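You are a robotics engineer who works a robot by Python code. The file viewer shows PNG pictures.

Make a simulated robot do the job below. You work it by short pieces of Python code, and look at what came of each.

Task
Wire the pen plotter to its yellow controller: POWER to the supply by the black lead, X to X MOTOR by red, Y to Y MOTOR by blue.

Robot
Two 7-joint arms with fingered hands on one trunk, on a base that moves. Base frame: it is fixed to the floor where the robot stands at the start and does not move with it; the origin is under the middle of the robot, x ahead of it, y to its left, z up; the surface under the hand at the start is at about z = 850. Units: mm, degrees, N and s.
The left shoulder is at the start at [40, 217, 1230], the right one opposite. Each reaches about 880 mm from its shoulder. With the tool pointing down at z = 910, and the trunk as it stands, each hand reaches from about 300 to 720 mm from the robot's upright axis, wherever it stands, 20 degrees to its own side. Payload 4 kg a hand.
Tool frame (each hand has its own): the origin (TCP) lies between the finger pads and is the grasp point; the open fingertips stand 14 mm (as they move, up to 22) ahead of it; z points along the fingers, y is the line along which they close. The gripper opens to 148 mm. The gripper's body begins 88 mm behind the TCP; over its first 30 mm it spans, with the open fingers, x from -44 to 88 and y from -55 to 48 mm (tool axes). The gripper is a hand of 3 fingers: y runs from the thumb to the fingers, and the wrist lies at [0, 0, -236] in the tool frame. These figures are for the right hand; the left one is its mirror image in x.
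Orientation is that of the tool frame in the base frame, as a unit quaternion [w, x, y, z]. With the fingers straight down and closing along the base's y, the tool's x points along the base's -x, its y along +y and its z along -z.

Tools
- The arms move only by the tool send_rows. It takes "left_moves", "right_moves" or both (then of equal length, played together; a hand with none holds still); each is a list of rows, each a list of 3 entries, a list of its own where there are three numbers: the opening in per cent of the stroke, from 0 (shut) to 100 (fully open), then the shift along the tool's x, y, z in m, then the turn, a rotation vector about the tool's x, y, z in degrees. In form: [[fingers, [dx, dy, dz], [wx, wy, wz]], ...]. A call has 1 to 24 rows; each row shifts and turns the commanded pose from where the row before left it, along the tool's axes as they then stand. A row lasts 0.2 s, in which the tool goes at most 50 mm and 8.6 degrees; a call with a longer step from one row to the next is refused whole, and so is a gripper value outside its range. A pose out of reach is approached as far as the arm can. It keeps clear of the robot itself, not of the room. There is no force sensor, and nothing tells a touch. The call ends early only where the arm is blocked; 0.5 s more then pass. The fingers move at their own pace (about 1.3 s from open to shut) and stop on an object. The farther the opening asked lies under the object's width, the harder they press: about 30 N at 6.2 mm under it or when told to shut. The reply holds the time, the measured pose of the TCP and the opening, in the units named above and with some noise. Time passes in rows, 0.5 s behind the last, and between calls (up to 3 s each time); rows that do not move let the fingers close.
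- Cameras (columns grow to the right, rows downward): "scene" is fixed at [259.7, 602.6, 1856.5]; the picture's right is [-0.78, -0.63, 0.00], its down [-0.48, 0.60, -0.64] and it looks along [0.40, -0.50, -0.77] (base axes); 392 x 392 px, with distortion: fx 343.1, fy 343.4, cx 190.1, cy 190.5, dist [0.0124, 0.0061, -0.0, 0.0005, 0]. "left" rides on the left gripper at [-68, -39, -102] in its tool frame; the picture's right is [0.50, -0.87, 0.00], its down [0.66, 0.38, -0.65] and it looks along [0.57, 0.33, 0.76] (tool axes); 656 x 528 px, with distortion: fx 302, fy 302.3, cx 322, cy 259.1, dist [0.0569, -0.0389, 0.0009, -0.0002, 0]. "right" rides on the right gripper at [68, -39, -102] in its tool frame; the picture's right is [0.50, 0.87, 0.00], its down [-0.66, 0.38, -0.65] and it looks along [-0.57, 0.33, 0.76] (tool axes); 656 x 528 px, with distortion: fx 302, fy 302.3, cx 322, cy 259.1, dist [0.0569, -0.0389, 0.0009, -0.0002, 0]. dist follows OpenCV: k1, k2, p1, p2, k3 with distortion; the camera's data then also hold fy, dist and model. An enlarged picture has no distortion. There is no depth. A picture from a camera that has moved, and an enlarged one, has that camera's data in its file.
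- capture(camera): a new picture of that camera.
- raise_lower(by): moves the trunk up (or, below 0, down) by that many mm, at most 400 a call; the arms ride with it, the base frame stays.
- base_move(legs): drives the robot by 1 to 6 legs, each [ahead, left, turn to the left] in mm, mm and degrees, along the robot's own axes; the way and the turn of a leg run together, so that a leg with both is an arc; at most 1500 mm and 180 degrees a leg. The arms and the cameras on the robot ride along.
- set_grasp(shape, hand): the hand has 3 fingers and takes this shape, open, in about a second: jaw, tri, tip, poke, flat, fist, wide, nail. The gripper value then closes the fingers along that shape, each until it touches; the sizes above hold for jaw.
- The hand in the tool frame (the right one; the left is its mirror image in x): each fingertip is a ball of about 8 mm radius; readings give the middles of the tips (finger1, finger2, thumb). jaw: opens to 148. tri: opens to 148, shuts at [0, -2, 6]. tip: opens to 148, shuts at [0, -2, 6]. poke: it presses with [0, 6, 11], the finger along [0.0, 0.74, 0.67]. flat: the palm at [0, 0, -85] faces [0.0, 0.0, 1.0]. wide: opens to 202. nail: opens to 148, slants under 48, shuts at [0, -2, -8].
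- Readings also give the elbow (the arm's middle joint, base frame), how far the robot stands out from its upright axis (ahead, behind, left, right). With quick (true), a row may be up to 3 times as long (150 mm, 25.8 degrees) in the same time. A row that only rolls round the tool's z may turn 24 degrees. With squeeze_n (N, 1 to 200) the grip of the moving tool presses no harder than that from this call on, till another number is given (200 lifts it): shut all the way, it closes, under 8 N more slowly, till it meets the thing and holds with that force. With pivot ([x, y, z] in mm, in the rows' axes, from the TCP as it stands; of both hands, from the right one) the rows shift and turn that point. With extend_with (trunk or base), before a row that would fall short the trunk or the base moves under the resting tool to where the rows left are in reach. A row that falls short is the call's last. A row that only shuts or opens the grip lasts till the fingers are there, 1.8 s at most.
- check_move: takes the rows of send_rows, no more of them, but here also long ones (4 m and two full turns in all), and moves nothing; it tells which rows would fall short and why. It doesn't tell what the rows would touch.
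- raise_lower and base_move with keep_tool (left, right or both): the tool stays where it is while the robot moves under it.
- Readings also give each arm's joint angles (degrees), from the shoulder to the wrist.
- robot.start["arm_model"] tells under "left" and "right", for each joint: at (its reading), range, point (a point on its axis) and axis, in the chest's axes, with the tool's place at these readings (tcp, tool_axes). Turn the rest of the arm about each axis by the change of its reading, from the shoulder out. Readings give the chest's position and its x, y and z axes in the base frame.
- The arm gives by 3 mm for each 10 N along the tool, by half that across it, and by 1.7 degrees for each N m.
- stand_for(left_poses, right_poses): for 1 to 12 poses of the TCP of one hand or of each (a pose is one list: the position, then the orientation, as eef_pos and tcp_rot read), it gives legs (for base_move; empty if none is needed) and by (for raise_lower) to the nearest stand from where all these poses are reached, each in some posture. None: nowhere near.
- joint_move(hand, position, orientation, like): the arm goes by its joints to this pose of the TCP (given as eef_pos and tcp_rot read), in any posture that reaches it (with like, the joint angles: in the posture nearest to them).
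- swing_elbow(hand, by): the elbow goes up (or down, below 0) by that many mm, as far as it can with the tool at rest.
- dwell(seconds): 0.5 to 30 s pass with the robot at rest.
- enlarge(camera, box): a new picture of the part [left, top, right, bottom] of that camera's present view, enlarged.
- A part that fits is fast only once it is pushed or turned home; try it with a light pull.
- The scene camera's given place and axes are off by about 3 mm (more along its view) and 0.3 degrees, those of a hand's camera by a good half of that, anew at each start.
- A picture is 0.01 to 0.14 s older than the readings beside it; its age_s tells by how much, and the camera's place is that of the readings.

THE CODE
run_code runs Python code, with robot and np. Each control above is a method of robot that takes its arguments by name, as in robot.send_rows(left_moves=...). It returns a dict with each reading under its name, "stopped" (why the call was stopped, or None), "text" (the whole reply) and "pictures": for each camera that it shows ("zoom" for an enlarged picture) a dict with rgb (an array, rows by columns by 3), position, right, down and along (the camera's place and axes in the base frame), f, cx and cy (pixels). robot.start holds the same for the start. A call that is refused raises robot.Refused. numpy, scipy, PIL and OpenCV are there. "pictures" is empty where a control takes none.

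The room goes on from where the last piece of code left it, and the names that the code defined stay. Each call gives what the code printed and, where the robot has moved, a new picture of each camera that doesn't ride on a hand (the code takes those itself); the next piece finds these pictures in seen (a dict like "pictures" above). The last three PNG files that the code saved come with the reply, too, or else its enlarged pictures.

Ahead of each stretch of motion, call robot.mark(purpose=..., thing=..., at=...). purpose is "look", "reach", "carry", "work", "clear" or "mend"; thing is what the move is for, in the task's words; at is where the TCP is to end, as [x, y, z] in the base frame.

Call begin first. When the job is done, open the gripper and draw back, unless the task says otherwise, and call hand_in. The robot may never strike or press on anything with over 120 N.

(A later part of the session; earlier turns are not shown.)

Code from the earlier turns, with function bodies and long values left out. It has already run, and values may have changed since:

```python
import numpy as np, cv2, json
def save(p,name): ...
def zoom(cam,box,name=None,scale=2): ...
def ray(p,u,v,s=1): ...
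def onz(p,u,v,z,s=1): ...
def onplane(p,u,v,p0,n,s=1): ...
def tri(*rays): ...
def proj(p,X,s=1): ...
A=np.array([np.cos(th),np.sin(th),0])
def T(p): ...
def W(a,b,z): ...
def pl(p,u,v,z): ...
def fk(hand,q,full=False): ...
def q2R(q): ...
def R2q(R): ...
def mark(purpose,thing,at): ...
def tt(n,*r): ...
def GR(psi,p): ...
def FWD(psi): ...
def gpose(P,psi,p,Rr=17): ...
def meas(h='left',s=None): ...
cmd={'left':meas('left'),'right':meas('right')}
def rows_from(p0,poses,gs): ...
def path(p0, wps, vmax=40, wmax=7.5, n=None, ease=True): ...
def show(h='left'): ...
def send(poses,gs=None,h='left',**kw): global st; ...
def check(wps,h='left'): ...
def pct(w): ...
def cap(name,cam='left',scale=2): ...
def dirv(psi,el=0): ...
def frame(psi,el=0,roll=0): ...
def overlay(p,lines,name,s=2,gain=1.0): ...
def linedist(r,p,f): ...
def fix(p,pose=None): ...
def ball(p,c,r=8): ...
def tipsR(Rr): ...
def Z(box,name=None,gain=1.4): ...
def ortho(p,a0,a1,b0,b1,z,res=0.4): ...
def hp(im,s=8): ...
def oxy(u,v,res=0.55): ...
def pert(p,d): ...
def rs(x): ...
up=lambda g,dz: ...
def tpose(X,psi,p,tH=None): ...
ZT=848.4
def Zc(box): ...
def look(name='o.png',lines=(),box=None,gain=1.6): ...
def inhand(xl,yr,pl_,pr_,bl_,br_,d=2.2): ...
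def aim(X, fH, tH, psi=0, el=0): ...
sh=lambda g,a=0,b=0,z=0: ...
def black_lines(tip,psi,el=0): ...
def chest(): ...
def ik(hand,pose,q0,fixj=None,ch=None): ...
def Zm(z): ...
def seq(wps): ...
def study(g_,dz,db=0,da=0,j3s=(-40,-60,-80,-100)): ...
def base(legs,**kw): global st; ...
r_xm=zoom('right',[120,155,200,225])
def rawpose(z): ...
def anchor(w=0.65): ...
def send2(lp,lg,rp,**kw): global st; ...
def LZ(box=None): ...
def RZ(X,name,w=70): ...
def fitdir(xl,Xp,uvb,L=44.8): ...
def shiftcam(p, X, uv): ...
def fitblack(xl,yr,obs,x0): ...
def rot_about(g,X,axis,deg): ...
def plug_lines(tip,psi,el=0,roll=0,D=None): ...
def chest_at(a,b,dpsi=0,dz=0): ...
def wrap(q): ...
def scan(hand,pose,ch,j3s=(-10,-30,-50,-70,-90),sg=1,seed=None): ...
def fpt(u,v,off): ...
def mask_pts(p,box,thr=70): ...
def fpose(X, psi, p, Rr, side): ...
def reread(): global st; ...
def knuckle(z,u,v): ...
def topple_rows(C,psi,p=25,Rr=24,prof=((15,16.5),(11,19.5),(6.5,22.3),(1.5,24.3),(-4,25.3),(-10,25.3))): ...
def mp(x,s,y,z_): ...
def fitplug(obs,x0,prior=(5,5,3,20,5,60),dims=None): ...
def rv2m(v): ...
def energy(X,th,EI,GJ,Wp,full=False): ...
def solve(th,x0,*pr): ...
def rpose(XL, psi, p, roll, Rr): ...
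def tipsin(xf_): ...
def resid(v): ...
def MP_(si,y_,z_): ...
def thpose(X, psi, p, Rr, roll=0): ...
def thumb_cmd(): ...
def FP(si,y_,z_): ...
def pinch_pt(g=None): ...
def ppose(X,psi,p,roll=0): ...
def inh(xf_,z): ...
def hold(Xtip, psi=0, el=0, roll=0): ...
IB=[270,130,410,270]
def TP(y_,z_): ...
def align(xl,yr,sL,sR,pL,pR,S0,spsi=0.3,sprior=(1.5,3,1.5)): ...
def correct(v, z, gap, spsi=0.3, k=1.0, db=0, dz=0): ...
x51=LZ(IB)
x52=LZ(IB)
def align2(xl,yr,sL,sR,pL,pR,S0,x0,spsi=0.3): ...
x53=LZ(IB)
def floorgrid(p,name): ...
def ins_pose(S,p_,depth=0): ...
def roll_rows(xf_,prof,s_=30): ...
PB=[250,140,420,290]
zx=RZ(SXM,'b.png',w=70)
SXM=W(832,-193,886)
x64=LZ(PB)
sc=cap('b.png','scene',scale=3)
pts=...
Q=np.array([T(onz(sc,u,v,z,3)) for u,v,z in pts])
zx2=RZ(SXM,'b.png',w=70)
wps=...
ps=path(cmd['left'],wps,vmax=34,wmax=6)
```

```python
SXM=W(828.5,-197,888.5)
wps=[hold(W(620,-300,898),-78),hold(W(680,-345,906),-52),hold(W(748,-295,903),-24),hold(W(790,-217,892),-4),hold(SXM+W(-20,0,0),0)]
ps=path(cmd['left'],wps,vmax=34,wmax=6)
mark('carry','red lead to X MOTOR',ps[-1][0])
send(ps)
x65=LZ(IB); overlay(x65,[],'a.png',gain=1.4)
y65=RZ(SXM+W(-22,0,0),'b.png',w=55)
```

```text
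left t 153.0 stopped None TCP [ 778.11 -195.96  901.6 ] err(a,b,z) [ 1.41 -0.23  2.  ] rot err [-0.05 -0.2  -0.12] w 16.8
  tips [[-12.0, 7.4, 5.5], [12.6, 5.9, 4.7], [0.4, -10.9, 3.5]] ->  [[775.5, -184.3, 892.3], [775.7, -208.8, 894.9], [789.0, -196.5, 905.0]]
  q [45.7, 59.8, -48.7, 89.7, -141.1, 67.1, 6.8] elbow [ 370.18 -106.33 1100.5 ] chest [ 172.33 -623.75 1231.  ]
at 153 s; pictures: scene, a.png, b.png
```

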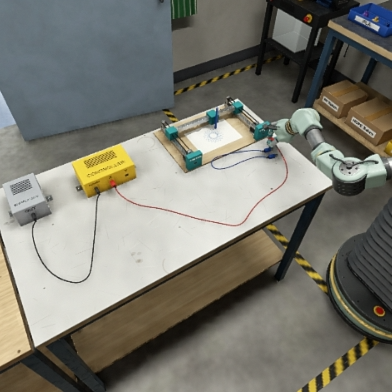

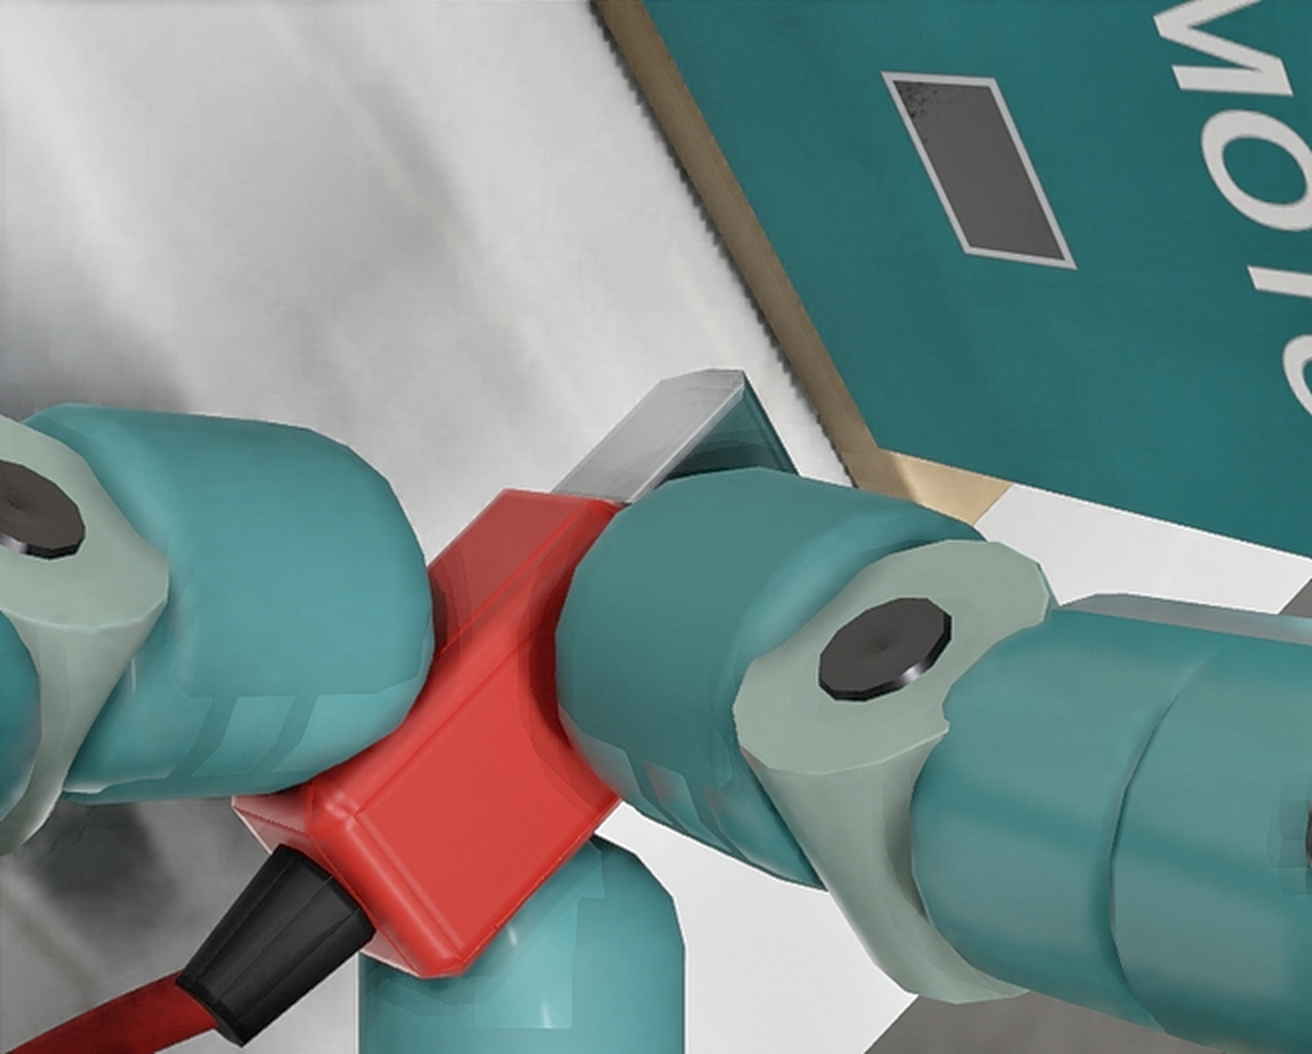

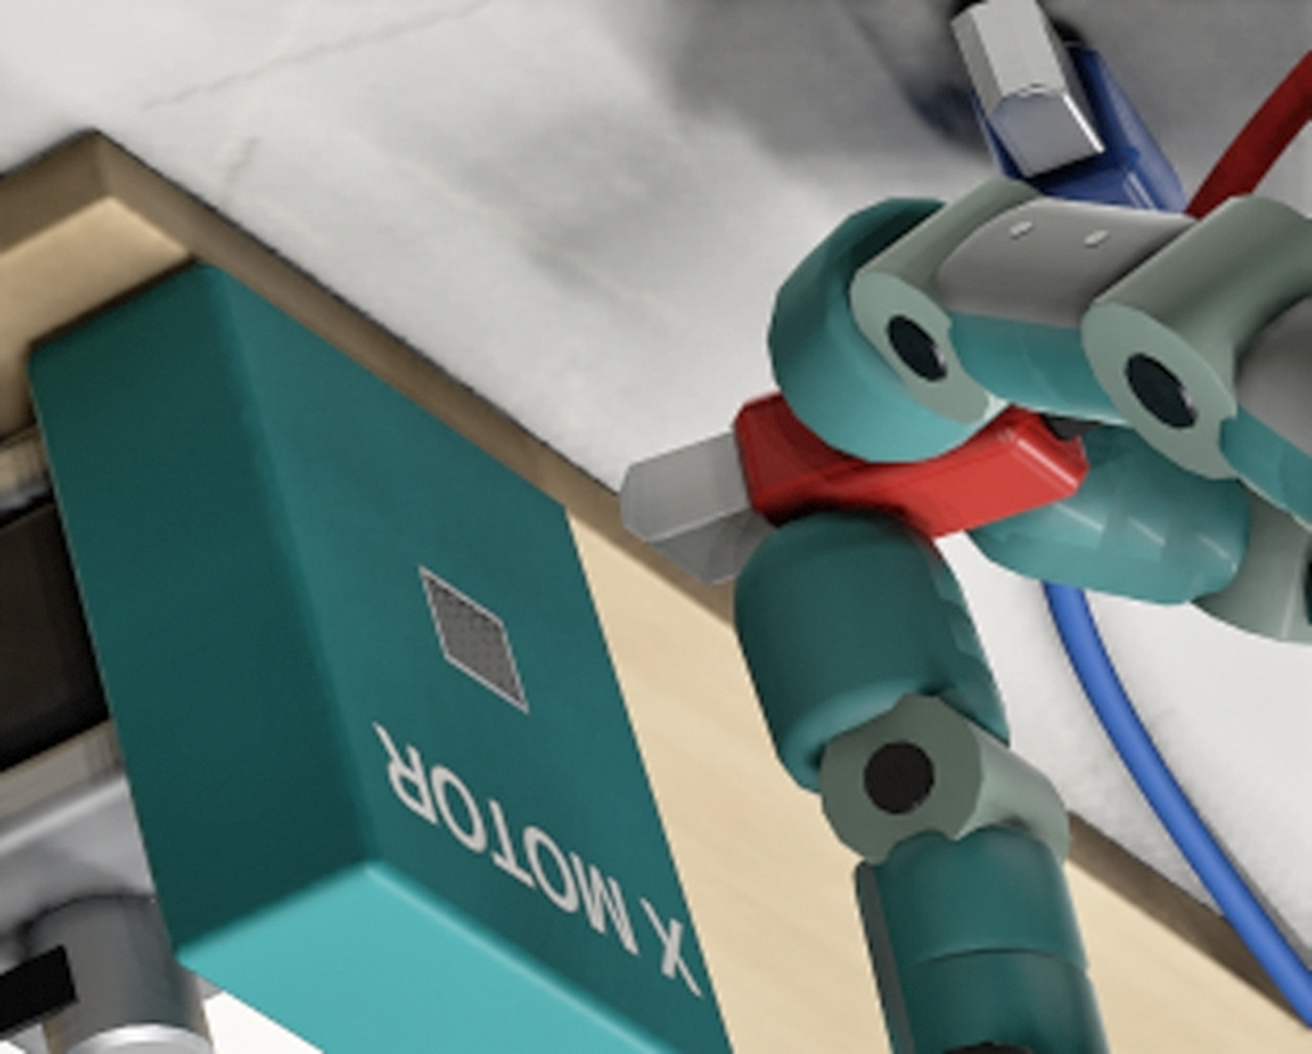

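```python
sL=[((880,71),(1,-1)),((996,78),(1,1)),((1077,269),(-1,1)),((966,253),(-1,-1))]
sR=[((418,565),(-1,-1)),((503,620),(1,-1)),((528,713),(1,1)),((441,656),(-1,1))]
pL=[((742,390),FP(0,1,1)),((662,379),FP(0,1,-1)),((709,369),TP(1,-1)),((743,371),TP(1,1)),((630,503),FP(1,1,1)),((553,492),FP(1,1,-1)),((210,1012),FP(2,0,0)),((462,958),(38,-5.7,6.1))]
pR=[((643,541),FP(0,-1,1)),((708,584),FP(0,1,1)),((752,508),FP(1,-1,1)),((630,465),FP(0,-1,-1)),((735,430),FP(1,-1,-1)),((623,524),TP(-1,1))]
v=align(x65,y65,sL,sR,pL,pR,SXM,sprior=(3,4,2.5))
tipsin(v[:6]); _=inh(v[:6],x65)
print('board edge',T(onz(x65,590,0,ZT,2)),T(onz(x65,856,485,ZT,2)))
overlay(x65,plug_lines(W(*v[:3]),*v[3:6]),'a.png',gain=1.4)
```

```text
plug [ 808.4 -197.6  888.3   -2.8   -6.6   -1.2] socket [ 830.6 -194.5  888.1] tip - socket [-22.24  -3.17   0.18] rms 1.09
  res [0, 0, -1, -1, 3, 1, -1, 0, 3, 1, 1, 5, -1, -6, 2, -5, -1, 6, -3, 5, -5, 4, 4, -9, -2, -4, -5, -2, 1, 2, 6, 3, 3, -2, 0, 3, -2, -3, 1, 1, -1, 2, -2, 1]
L plug frame: back 33.8 left 11.7 up 0.4 | level: x 11.7 h 43.9 (axis h 43.8)
R plug frame: back 32.7 left -12.8 up 2.6 | level: x -12.8 h 46.5 (axis h 43.6)
T plug frame: back 21.2 left -0.1 up 14.4 | level: x 0.2 h 56.6 (axis h 42.3)
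in hand: tip [  0.1 -17.8  29.1] f [ 0.02 -0.74  0.67] l [-1.   -0.03 -0.  ] rel pitch 42.0
board edge [ 832.94 -184.45  848.4 ] [ 833.27 -232.9   848.4 ]
at 153 s; pictures: a.png
```

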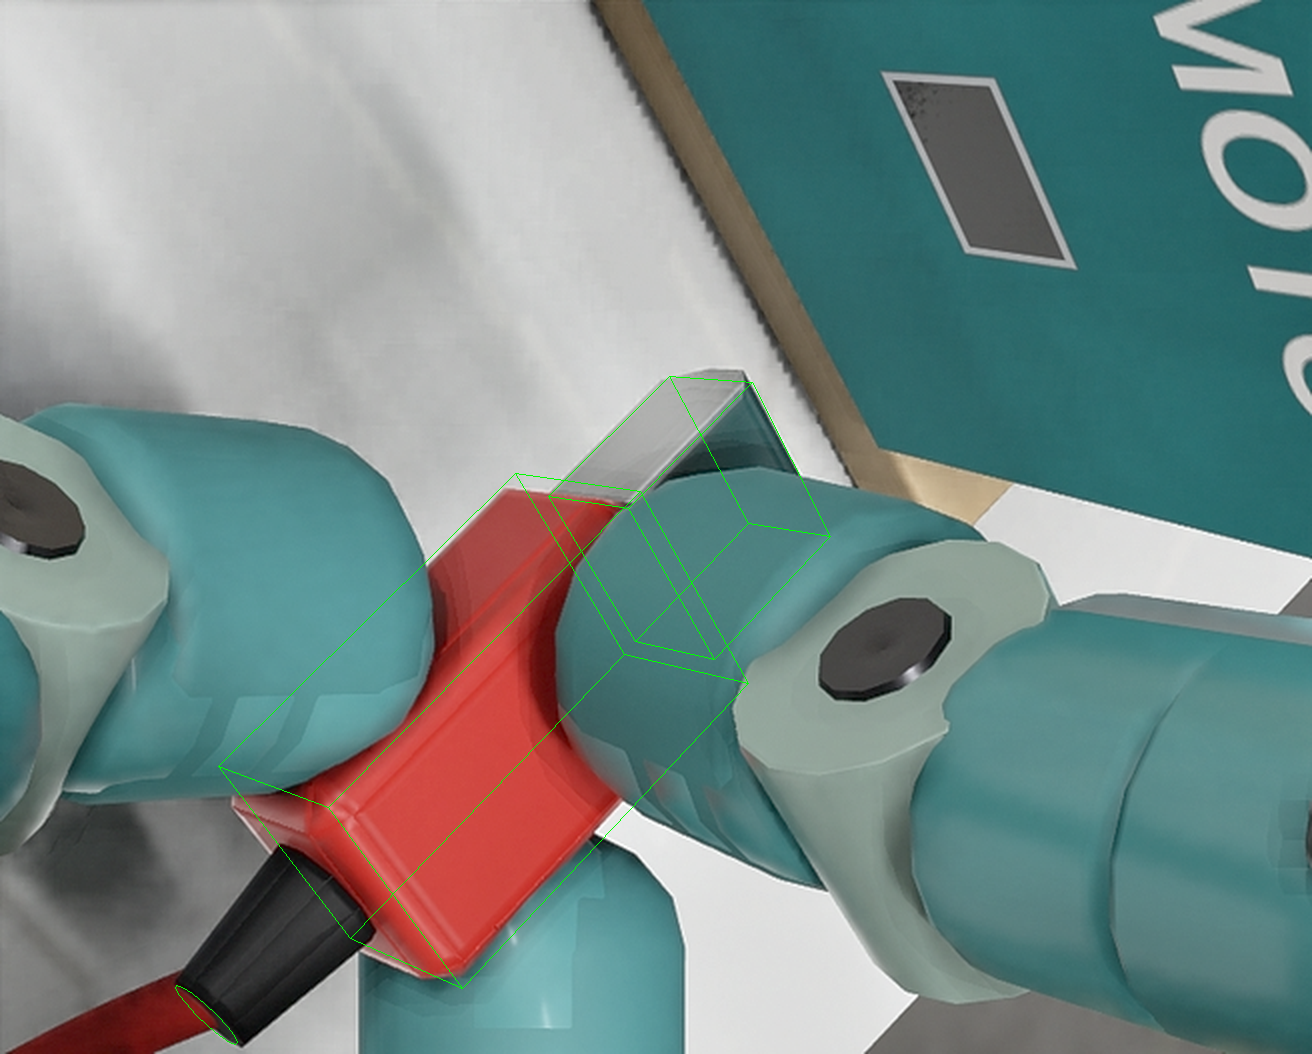

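```python
tH,MH=inh(v[:6],x65)
g1=correct(v,x65,2.5,k=0.85); g0=cmd['left']
gm=(g1[0]-7*A,g1[1])
mark('work','red lead to X MOTOR',g1[0]+15*A)
send([gm,g1])
x66=LZ(IB); overlay(x66,[],'a.png',gain=1.4)
y66=RZ(SXM+W(-15,0,0),'b.png',w=55)
```

```text
in hand: tip [  0.1 -17.8  29.1] f [ 0.02 -0.74  0.67] l [-1.   -0.03 -0.  ] rel pitch 42.0
left t 154.1 stopped None TCP [ 794.59 -194.1   897.6 ] err(a,b,z) [-0.64  0.11  1.31] rot err [0.08 0.   0.08] w 16.8
  tips [[-12.0, 7.4, 5.5], [12.6, 5.9, 4.7], [0.4, -10.9, 3.5]] ->  [[792.3, -182.4, 888.3], [793.5, -206.9, 890.5], [805.1, -194.2, 902.1]]
  q [43.1, 57.8, -47.0, 89.0, -147.6, 61.9, 13.6] elbow [ 370.74 -111.57 1089.3 ] chest [ 172.2  -623.69 1231.  ]
at 154 s; pictures: scene, a.png, b.png
```

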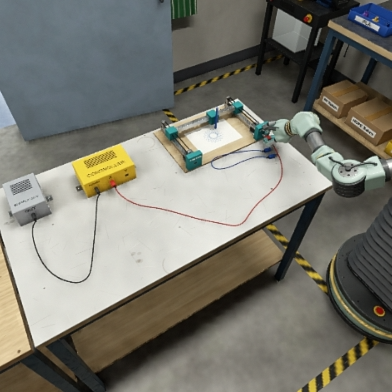

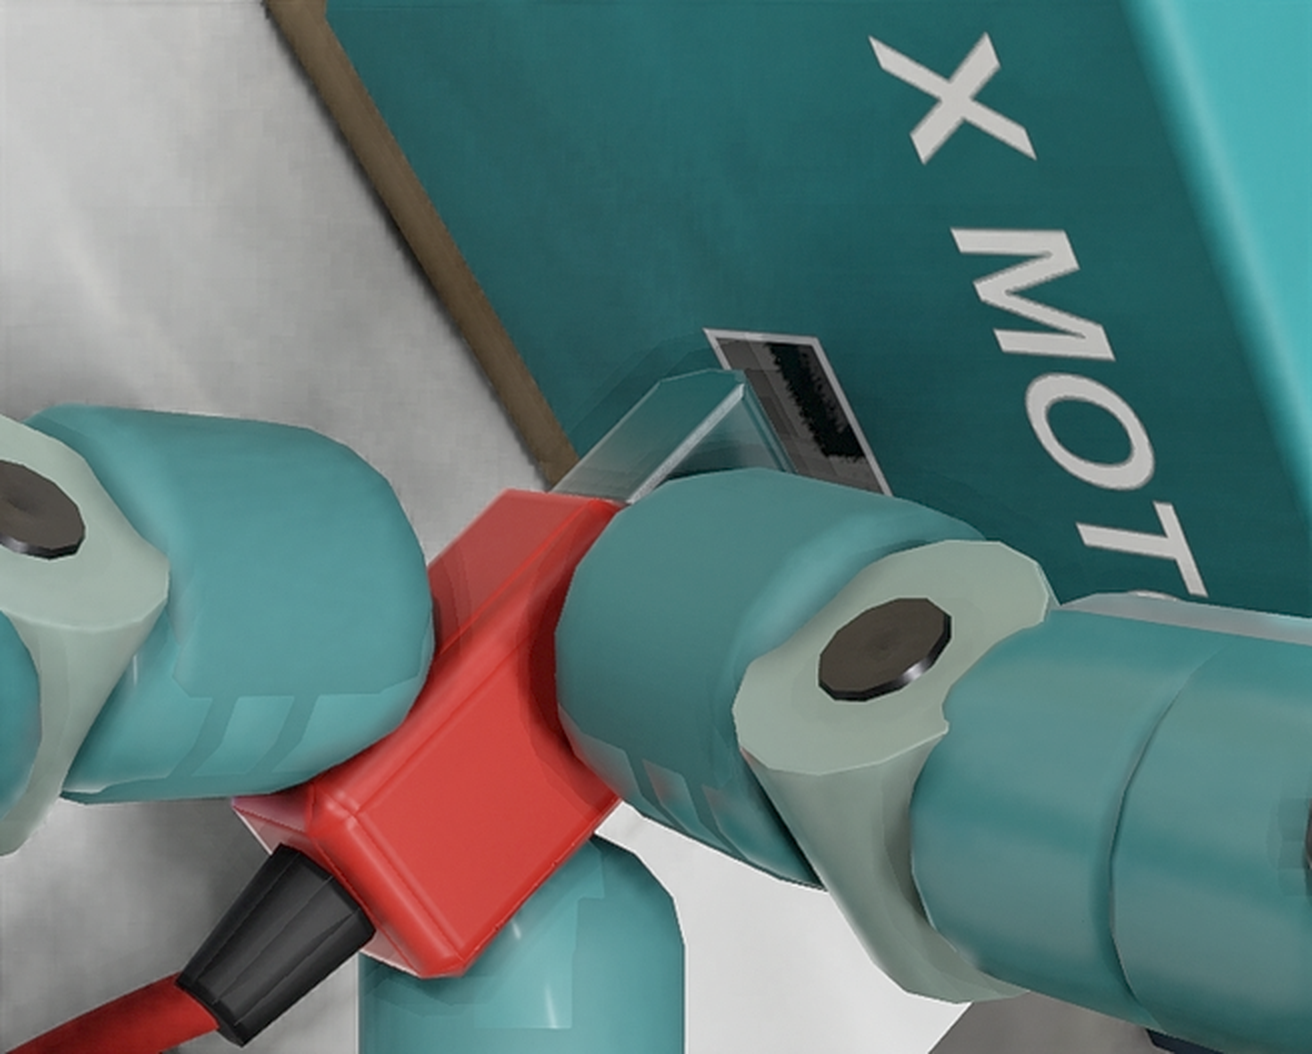

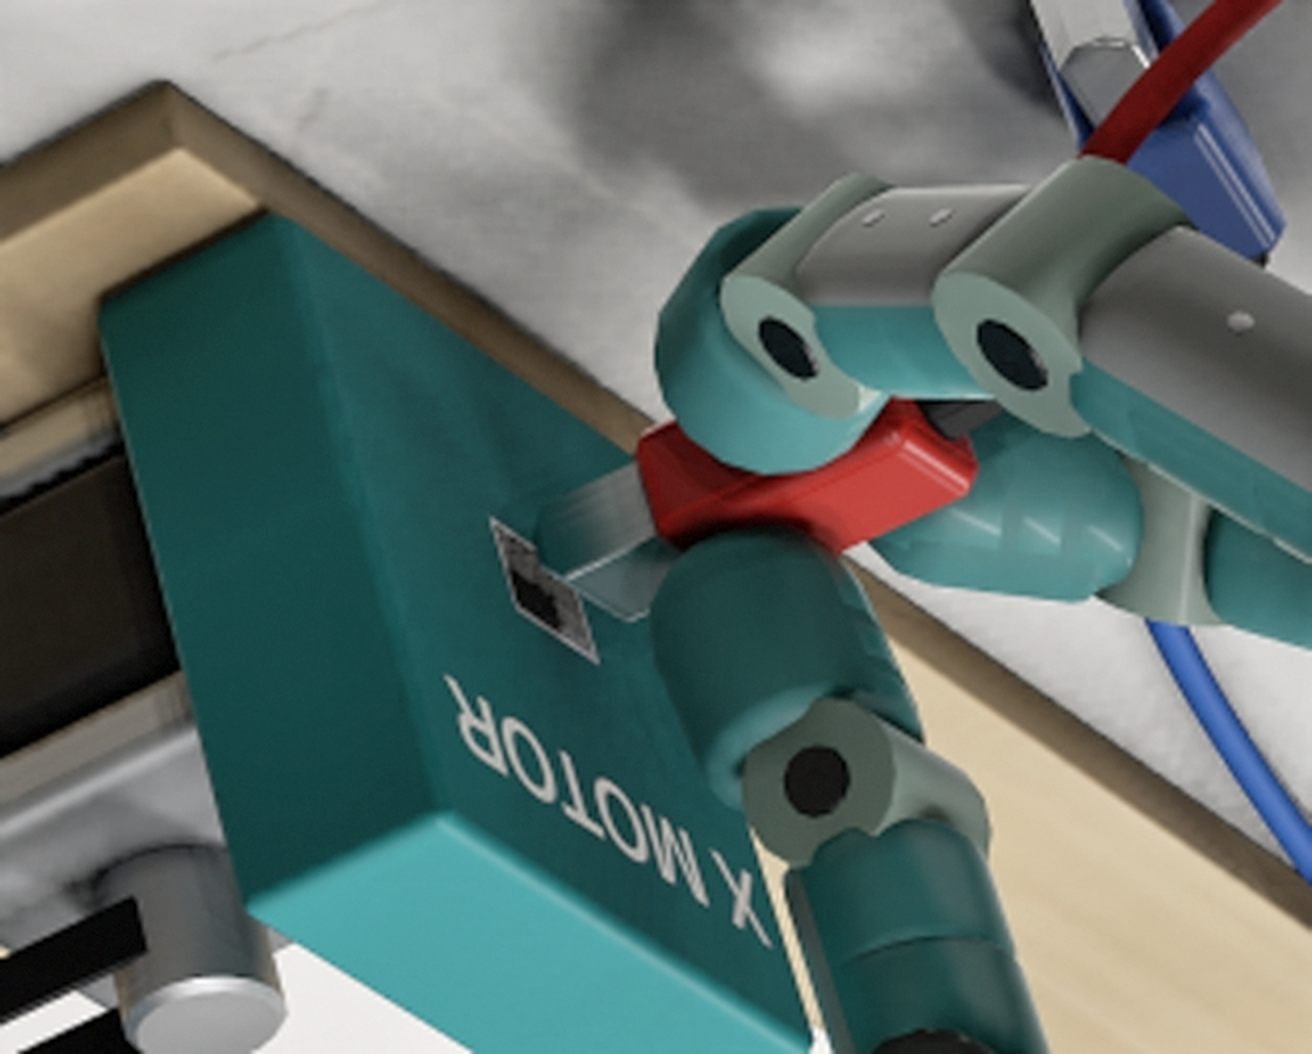

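```python
sL=[((703,328),(1,-1)),((817,337),(1,1))]
sR=[((489,515),(-1,-1)),((599,664),(1,1)),((512,607),(-1,1))]
pL=[((742,390),FP(0,1,1)),((661,379),FP(0,1,-1)),((709,369),TP(1,-1)),((743,371),TP(1,1)),((630,503),FP(1,1,1)),((552,492),FP(1,1,-1)),((210,1012),FP(2,0,0)),((462,958),(38,-5.7,6.1))]
pR=[((566,581),FP(0,-1,1)),((632,621),FP(0,1,1)),((657,538),FP(1,-1,1)),((636,463),FP(1,-1,-1)),((541,564),TP(-1,1))]
v=align(x66,y66,sL,sR,pL,pR,W(*v[6:9]))
tipsin(v[:6]); _=inh(v[:6],x66)
```

```text
plug [ 827.7 -194.1  887.5    0.2   -1.    -0.3] socket [ 830.4 -194.9  888.1] tip - socket [-2.7   0.85 -0.65] rms 1.03
  res [-1, 0, 1, 0, 3, 1, 2, 5, -2, -6, 1, -5, -2, 6, -2, 5, -4, 4, 4, -10, -4, -3, -1, 1, 4, 3, -2, -3, 0, 3, 2, -5, 3, 1, -2, 4]
L plug frame: back 35.3 left 11.8 up 0.3 | level: x 11.8 h 39.9 (axis h 39.7)
R plug frame: back 34.3 left -12.8 up 2.4 | level: x -12.8 h 42.1 (axis h 39.7)
T plug frame: back 22.8 left -0.1 up 14.2 | level: x -0.0 h 53.7 (axis h 39.5)
in hand: tip [  0.2 -17.8  29.3] f [ 0.02 -0.74  0.67] l [-1.   -0.03 -0.  ] rel pitch 41.8
at 154 s; pictures: none, as the robot has not moved
```

```python
g1=correct(v,x66,0.8,k=0.5,db=-0.1)
send([g1])
x67=LZ(IB); overlay(x67,[],'a.png',gain=1.4)
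y67=RZ(SXM+W(-15,0,0),'b.png',w=55)
```

```text
left t 154.8 stopped None TCP [ 797.38 -194.99  896.3 ] err(a,b,z) [ 0.33  0.24 -0.36] rot err [ 0.05 -0.15  0.03] w 16.8
  tips [[-12.0, 7.4, 5.5], [12.6, 5.9, 4.7], [0.4, -10.9, 3.5]] ->  [[795.2, -183.2, 887.0], [796.3, -207.8, 889.2], [807.9, -195.0, 900.9]]
  q [42.8, 57.6, -46.9, 89.4, -148.5, 61.5, 14.3] elbow [ 371.92 -109.85 1085.9 ] chest [ 172.2  -623.69 1231.  ]
at 155 s; pictures: scene, a.png, b.png
```

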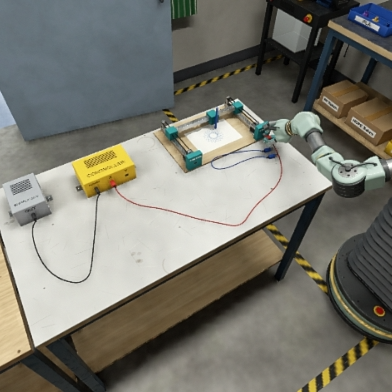

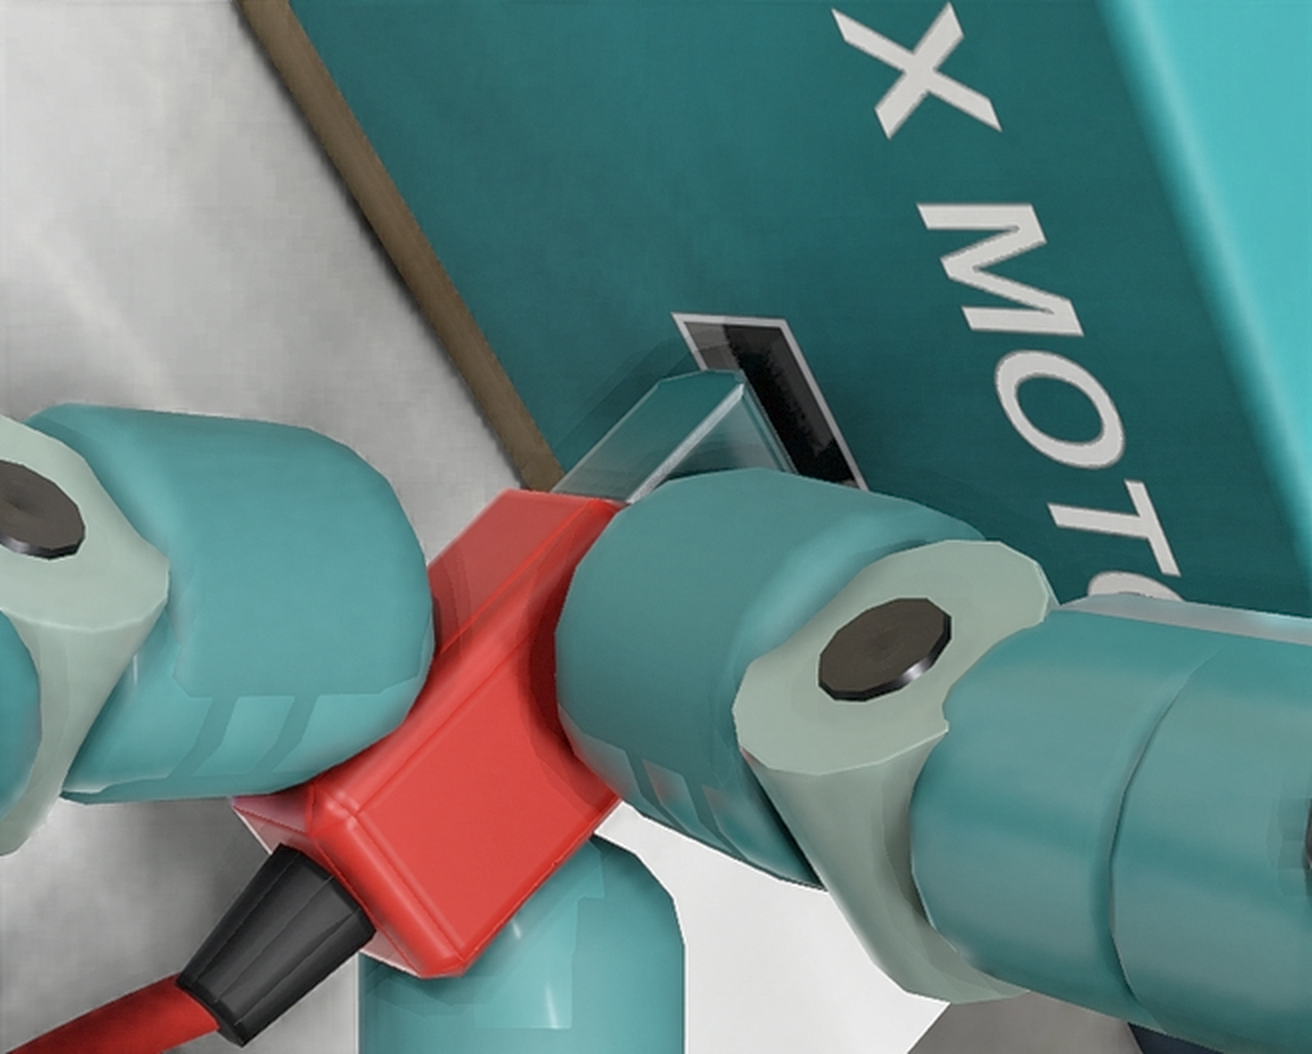

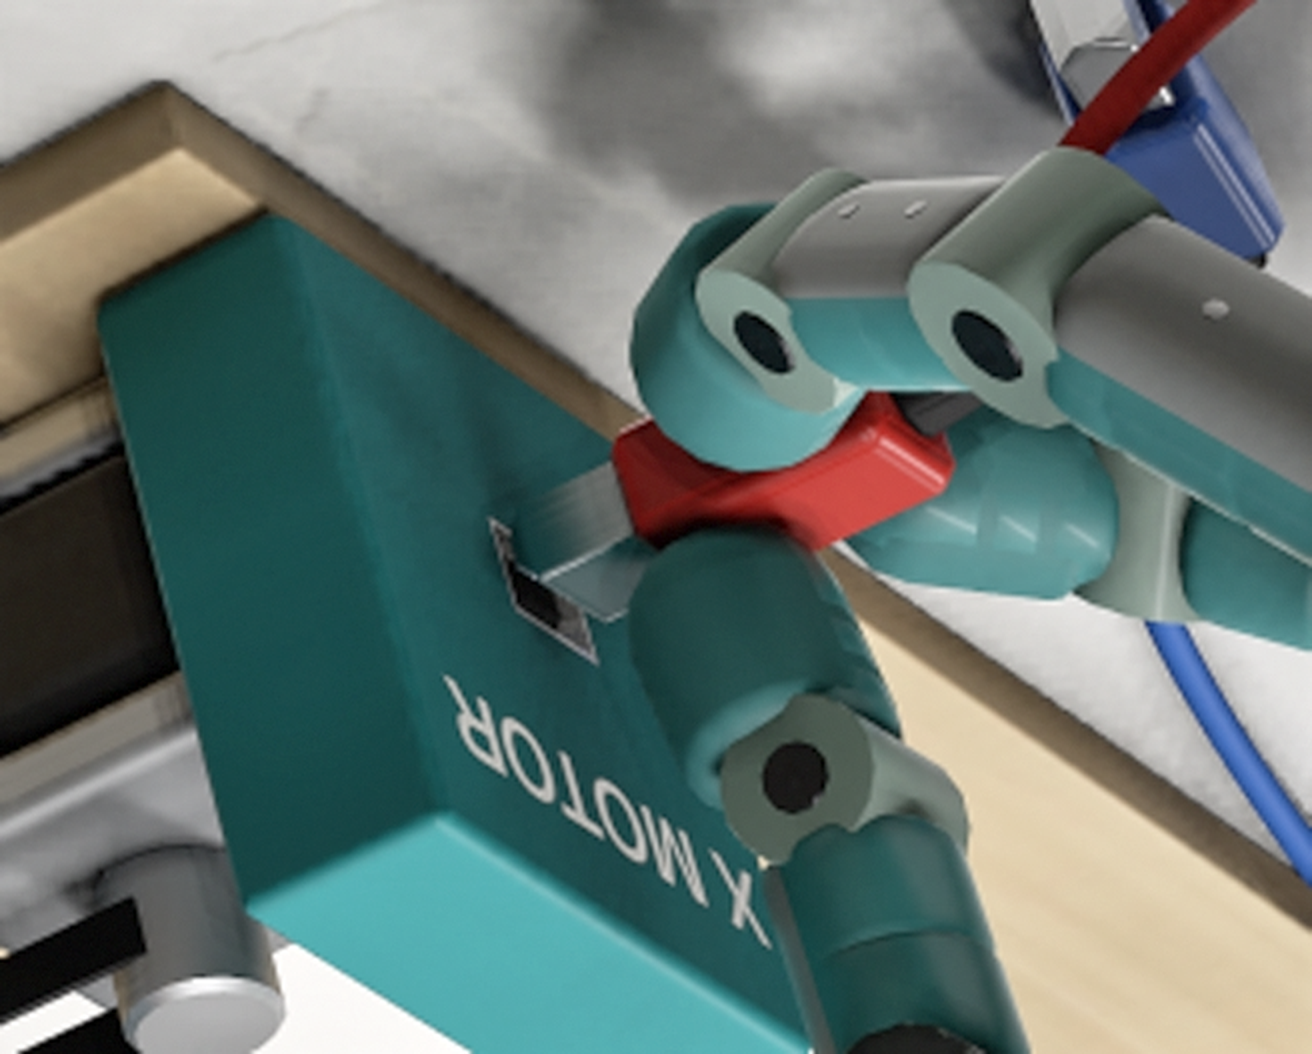

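```python
sL=[((671,312),(1,-1)),((785,319),(1,1))]
sR=[((488,515),(-1,-1)),((598,664),(1,1)),((511,607),(-1,1))]
pR=[((541,580),FP(0,-1,1)),((607,621),FP(0,1,1)),((633,536),FP(1,-1,1)),((611,462),FP(1,-1,-1)),((516,563),TP(-1,1))]
v=align(x67,y67,sL,sR,pL,pR,W(*v[6:9]))
```

```text
plug [ 830.1 -194.8  886.5    0.1   -0.6   -0.2] socket [ 831.4 -193.4  886.9] tip - socket [-1.38 -1.38 -0.39] rms 1.03
  res [-1, 1, 1, 0, 3, 0, 2, 5, -2, -6, 2, -5, -2, 5, -2, 5, -5, 4, 5, -10, -3, -3, -2, 1, 4, 3, -2, -3, 0, 2, 1, -4, 3, 1, -1, 4]
at 155 s; pictures: none, as the robot has not moved
```

```python
g0=cmd['left']
send([sh(g0,0.6,1.2,0.4)])
x68=LZ(IB); overlay(x68,[],'a.png',gain=1.4)
y68=RZ(SXM+W(-15,0,0),'b.png',w=55)
```

```text
left t 155.4 stopped None TCP [ 798.97 -194.39  898.  ] err(a,b,z) [ 1.33 -0.36  0.94] rot err [ 0.14 -0.21  0.07] w 16.8
  tips [[-12.0, 7.4, 5.5], [12.6, 5.9, 4.7], [0.4, -10.9, 3.5]] ->  [[796.8, -182.6, 888.7], [797.9, -207.2, 890.8], [809.5, -194.5, 902.6]]
  q [43.0, 57.5, -46.9, 89.0, -148.2, 61.5, 13.9] elbow [ 369.59 -113.92 1087.8 ] chest [ 172.2  -623.69 1231.  ]
at 155 s; pictures: scene, a.png, b.png
```

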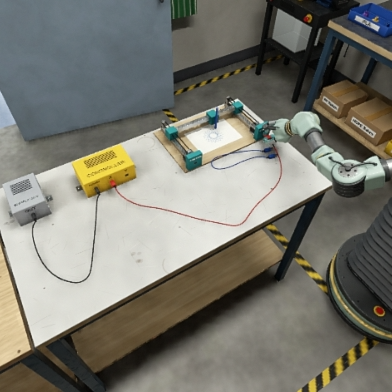

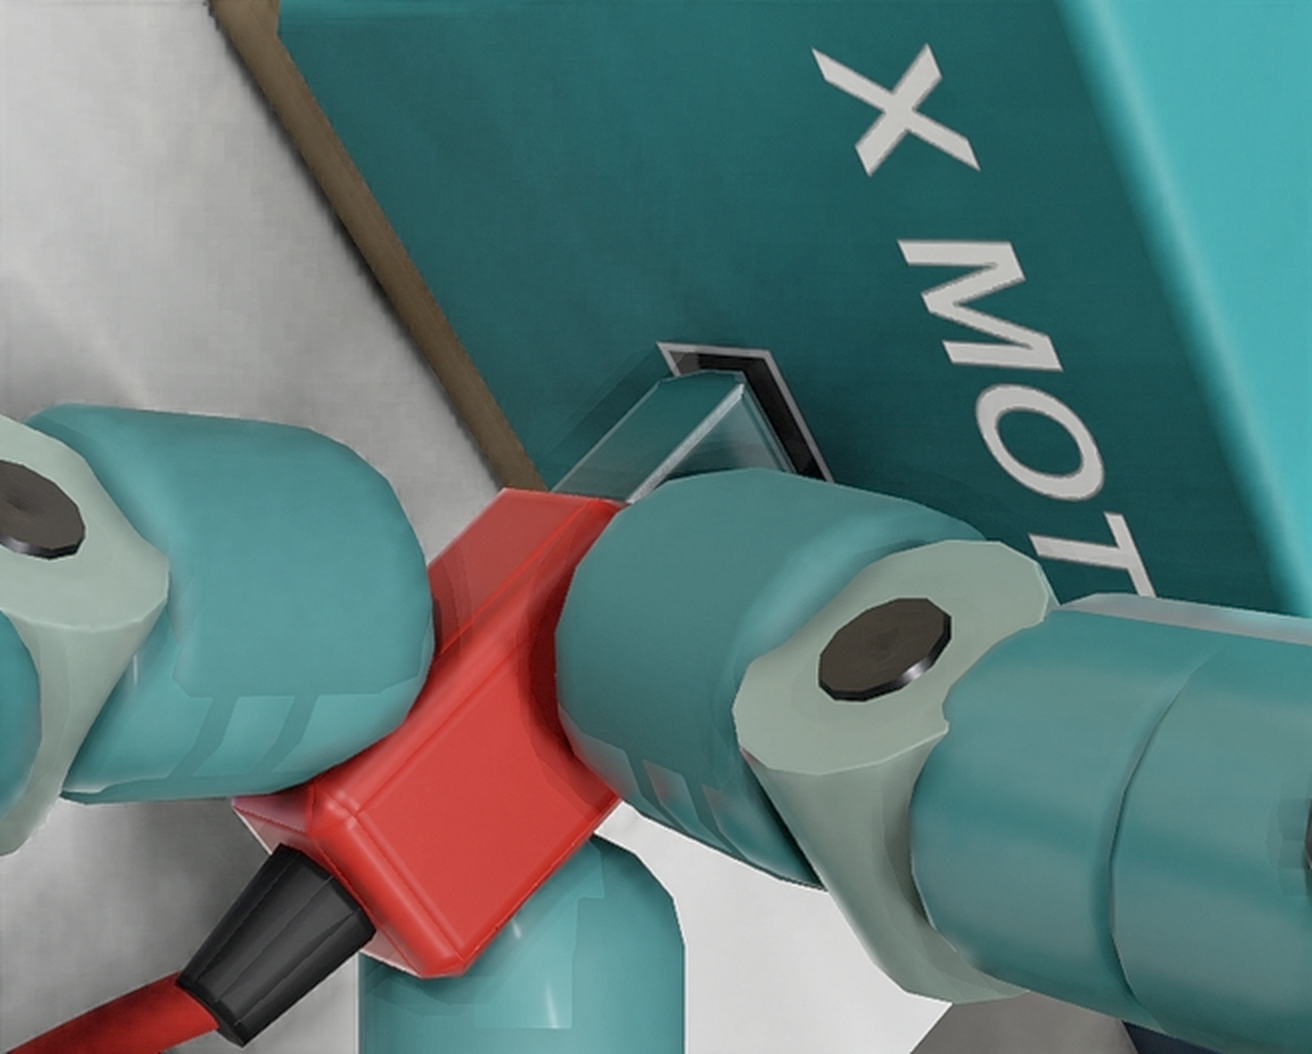

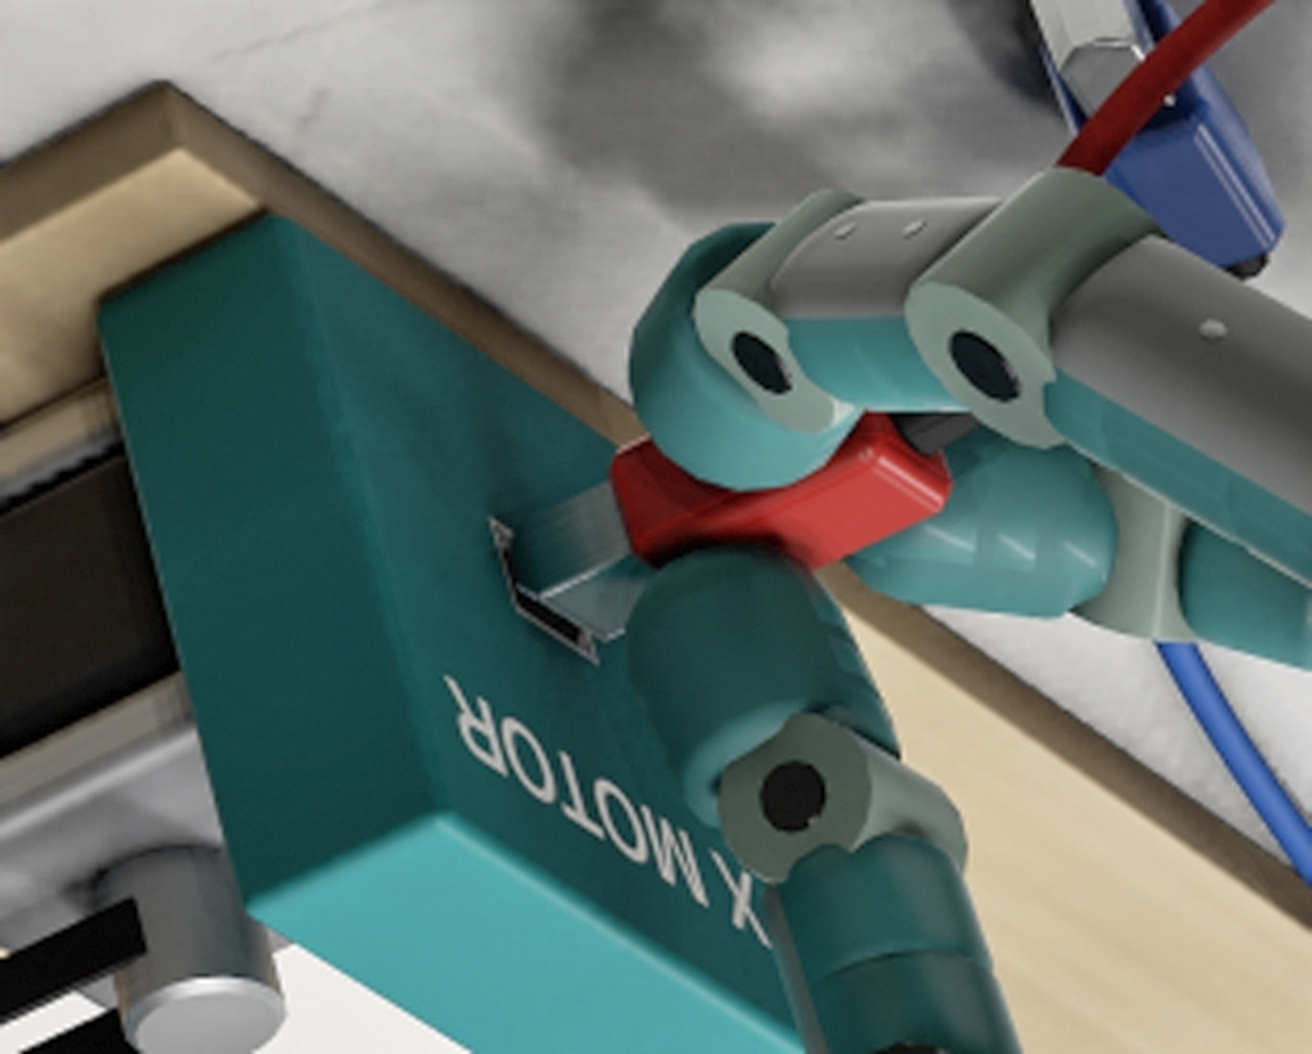

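```python
sL=[((656,341),(1,-1)),((769,350),(1,1))]
pR=[((539,599),FP(0,-1,1)),((605,640),FP(0,1,1)),((631,555),FP(1,-1,1)),((609,481),FP(1,-1,-1)),((514,582),TP(-1,1))]
v=align(x68,y68,sL,sR,pL,pR,W(*v[6:9]))
```

```text
plug [ 831.4 -193.8  888.1    0.2   -0.5   -0.1] socket [ 831.5 -193.7  887.5] tip - socket [-0.05 -0.12  0.58] rms 1.01
  res [-1, 1, 0, -1, 3, 1, 2, 5, -2, -6, 2, -5, -2, 6, -2, 5, -4, 4, 4, -10, -4, -3, -2, 1, 4, 3, -2, -3, 1, 2, 1, -5, 3, 1, -1, 4]
at 155 s; pictures: none, as the robot has not moved
```

```python
g0=cmd['left']
send([sh(g0,2.5,0,-0.2),sh(g0,5.3,0,-0.3),sh(g0,7.8,0,-0.3)],squeeze_n=18)
x69=LZ(IB); overlay(x69,[],'a.png',gain=1.4)
y69=RZ(SXM+W(-15,0,0),'b.png',w=55)
```

```text
left t 156.7 stopped None TCP [ 803.55 -193.22  899.3 ] err(a,b,z) [-1.89  0.81  2.54] rot err [ 0.05 -0.15  0.03] w 17.2
  tips [[-13.2, 6.7, 4.5], [12.7, 7.7, 4.8], [0.6, -9.3, 3.6]] ->  [[801.2, -180.3, 891.2], [801.2, -206.2, 890.9], [812.9, -193.5, 902.8]]
  q [43.8, 56.7, -47.1, 87.4, -147.8, 61.4, 12.8] elbow [ 377.74 -119.21 1087.6 ] chest [ 170.58 -624.51 1229.6 ]
at 157 s; pictures: scene, a.png, b.png
```

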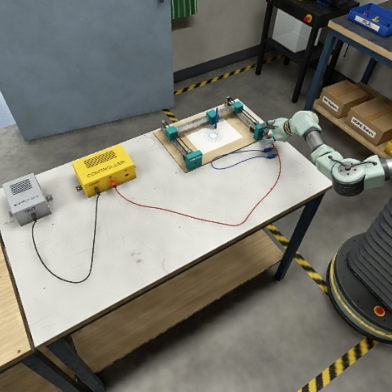

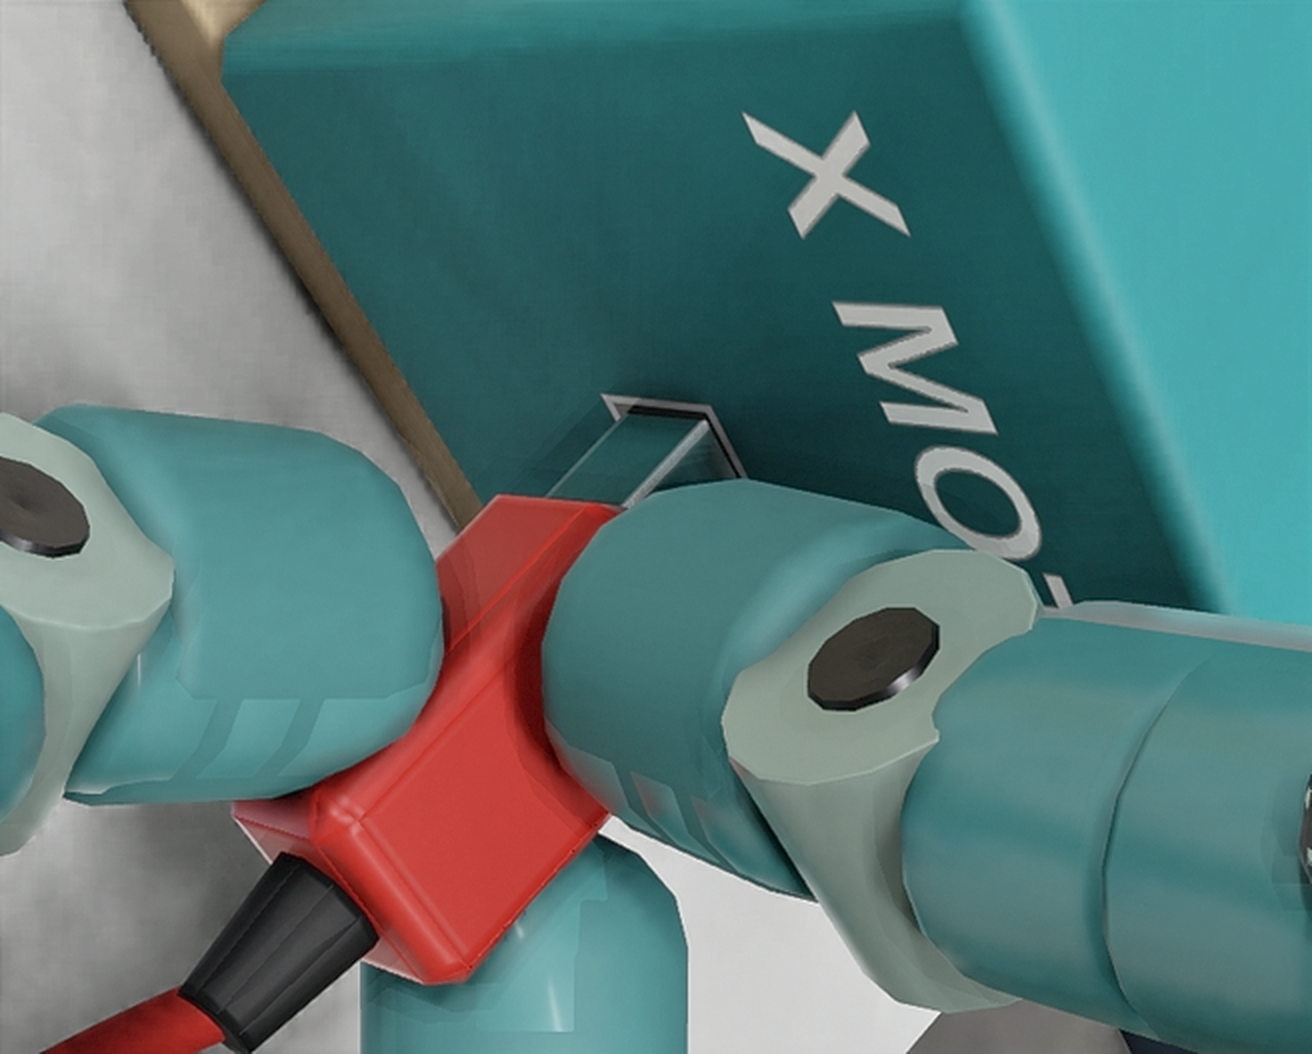

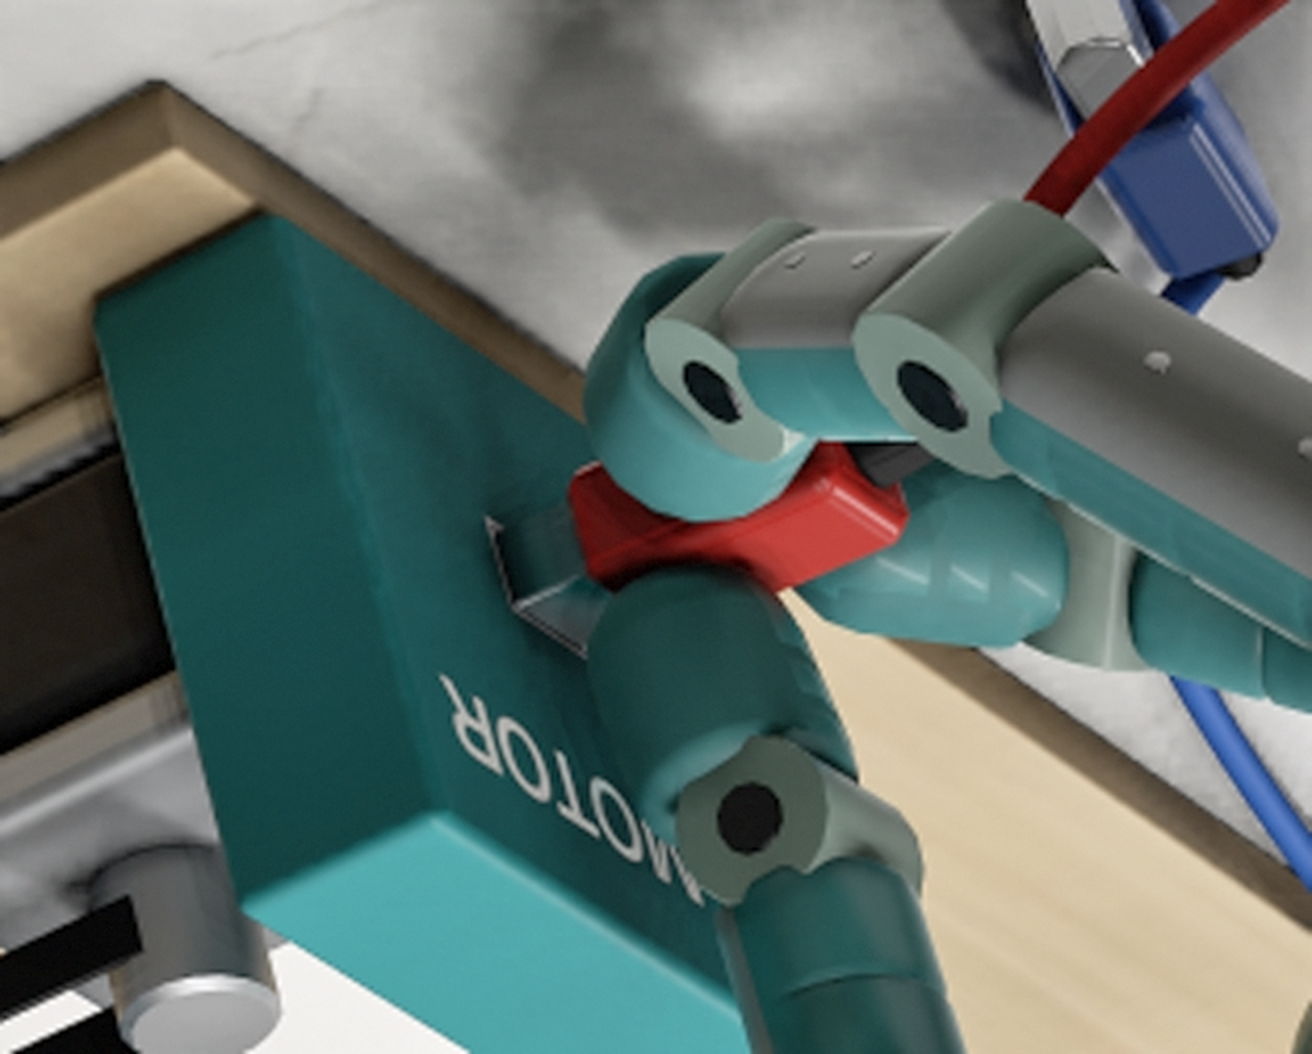

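```python
sL=[((600,394),(1,-1)),((710,404),(1,1))]
sR=[((484,513),(-1,-1)),((508,606),(-1,1))]
pL=[((623,508),FP(1,1,1)),((547,497),FP(1,1,-1)),((362,820),(38,5.7,6.1)),((470,962),(38,-5.7,6.1)),((213,1022),FP(2,0,0))]
pR=[((587,575),FP(1,-1,1))]
v2=align2(x69,y69,sL,sR,pL,pR,W(*v[6:9]),[837,-193.7,887.5,0,-1,0])
tipsin(v2[:6]); _=inh(v2[:6],x69)
overlay(x52,[],'a.png',gain=1.4); overlay(x53,[],'b.png',gain=1.4); overlay(x51,[],'c.png',gain=1.4)
```

```text
plug [ 836.2 -193.2  888.8    1.5   -0.4   -0.4] socket [ 831.3 -193.4  888.1] tip - socket [4.99 0.22 0.65] rms 0.58
L plug frame: back 34.7 left 13.8 up 2.3 | level: x 13.8 h 42.8 (axis h 40.6)
R plug frame: back 35.4 left -12.1 up 1.8 | level: x -12.1 h 42.5 (axis h 40.6)
T plug frame: back 23.4 left 0.2 up 13.8 | level: x 0.3 h 54.4 (axis h 40.5)
in hand: tip [ -0.1 -17.5  29.4] f [-0.   -0.75  0.67] l [-1.   -0.01 -0.01] rel pitch 41.8
at 157 s; pictures: a.png, b.png, c.png
```

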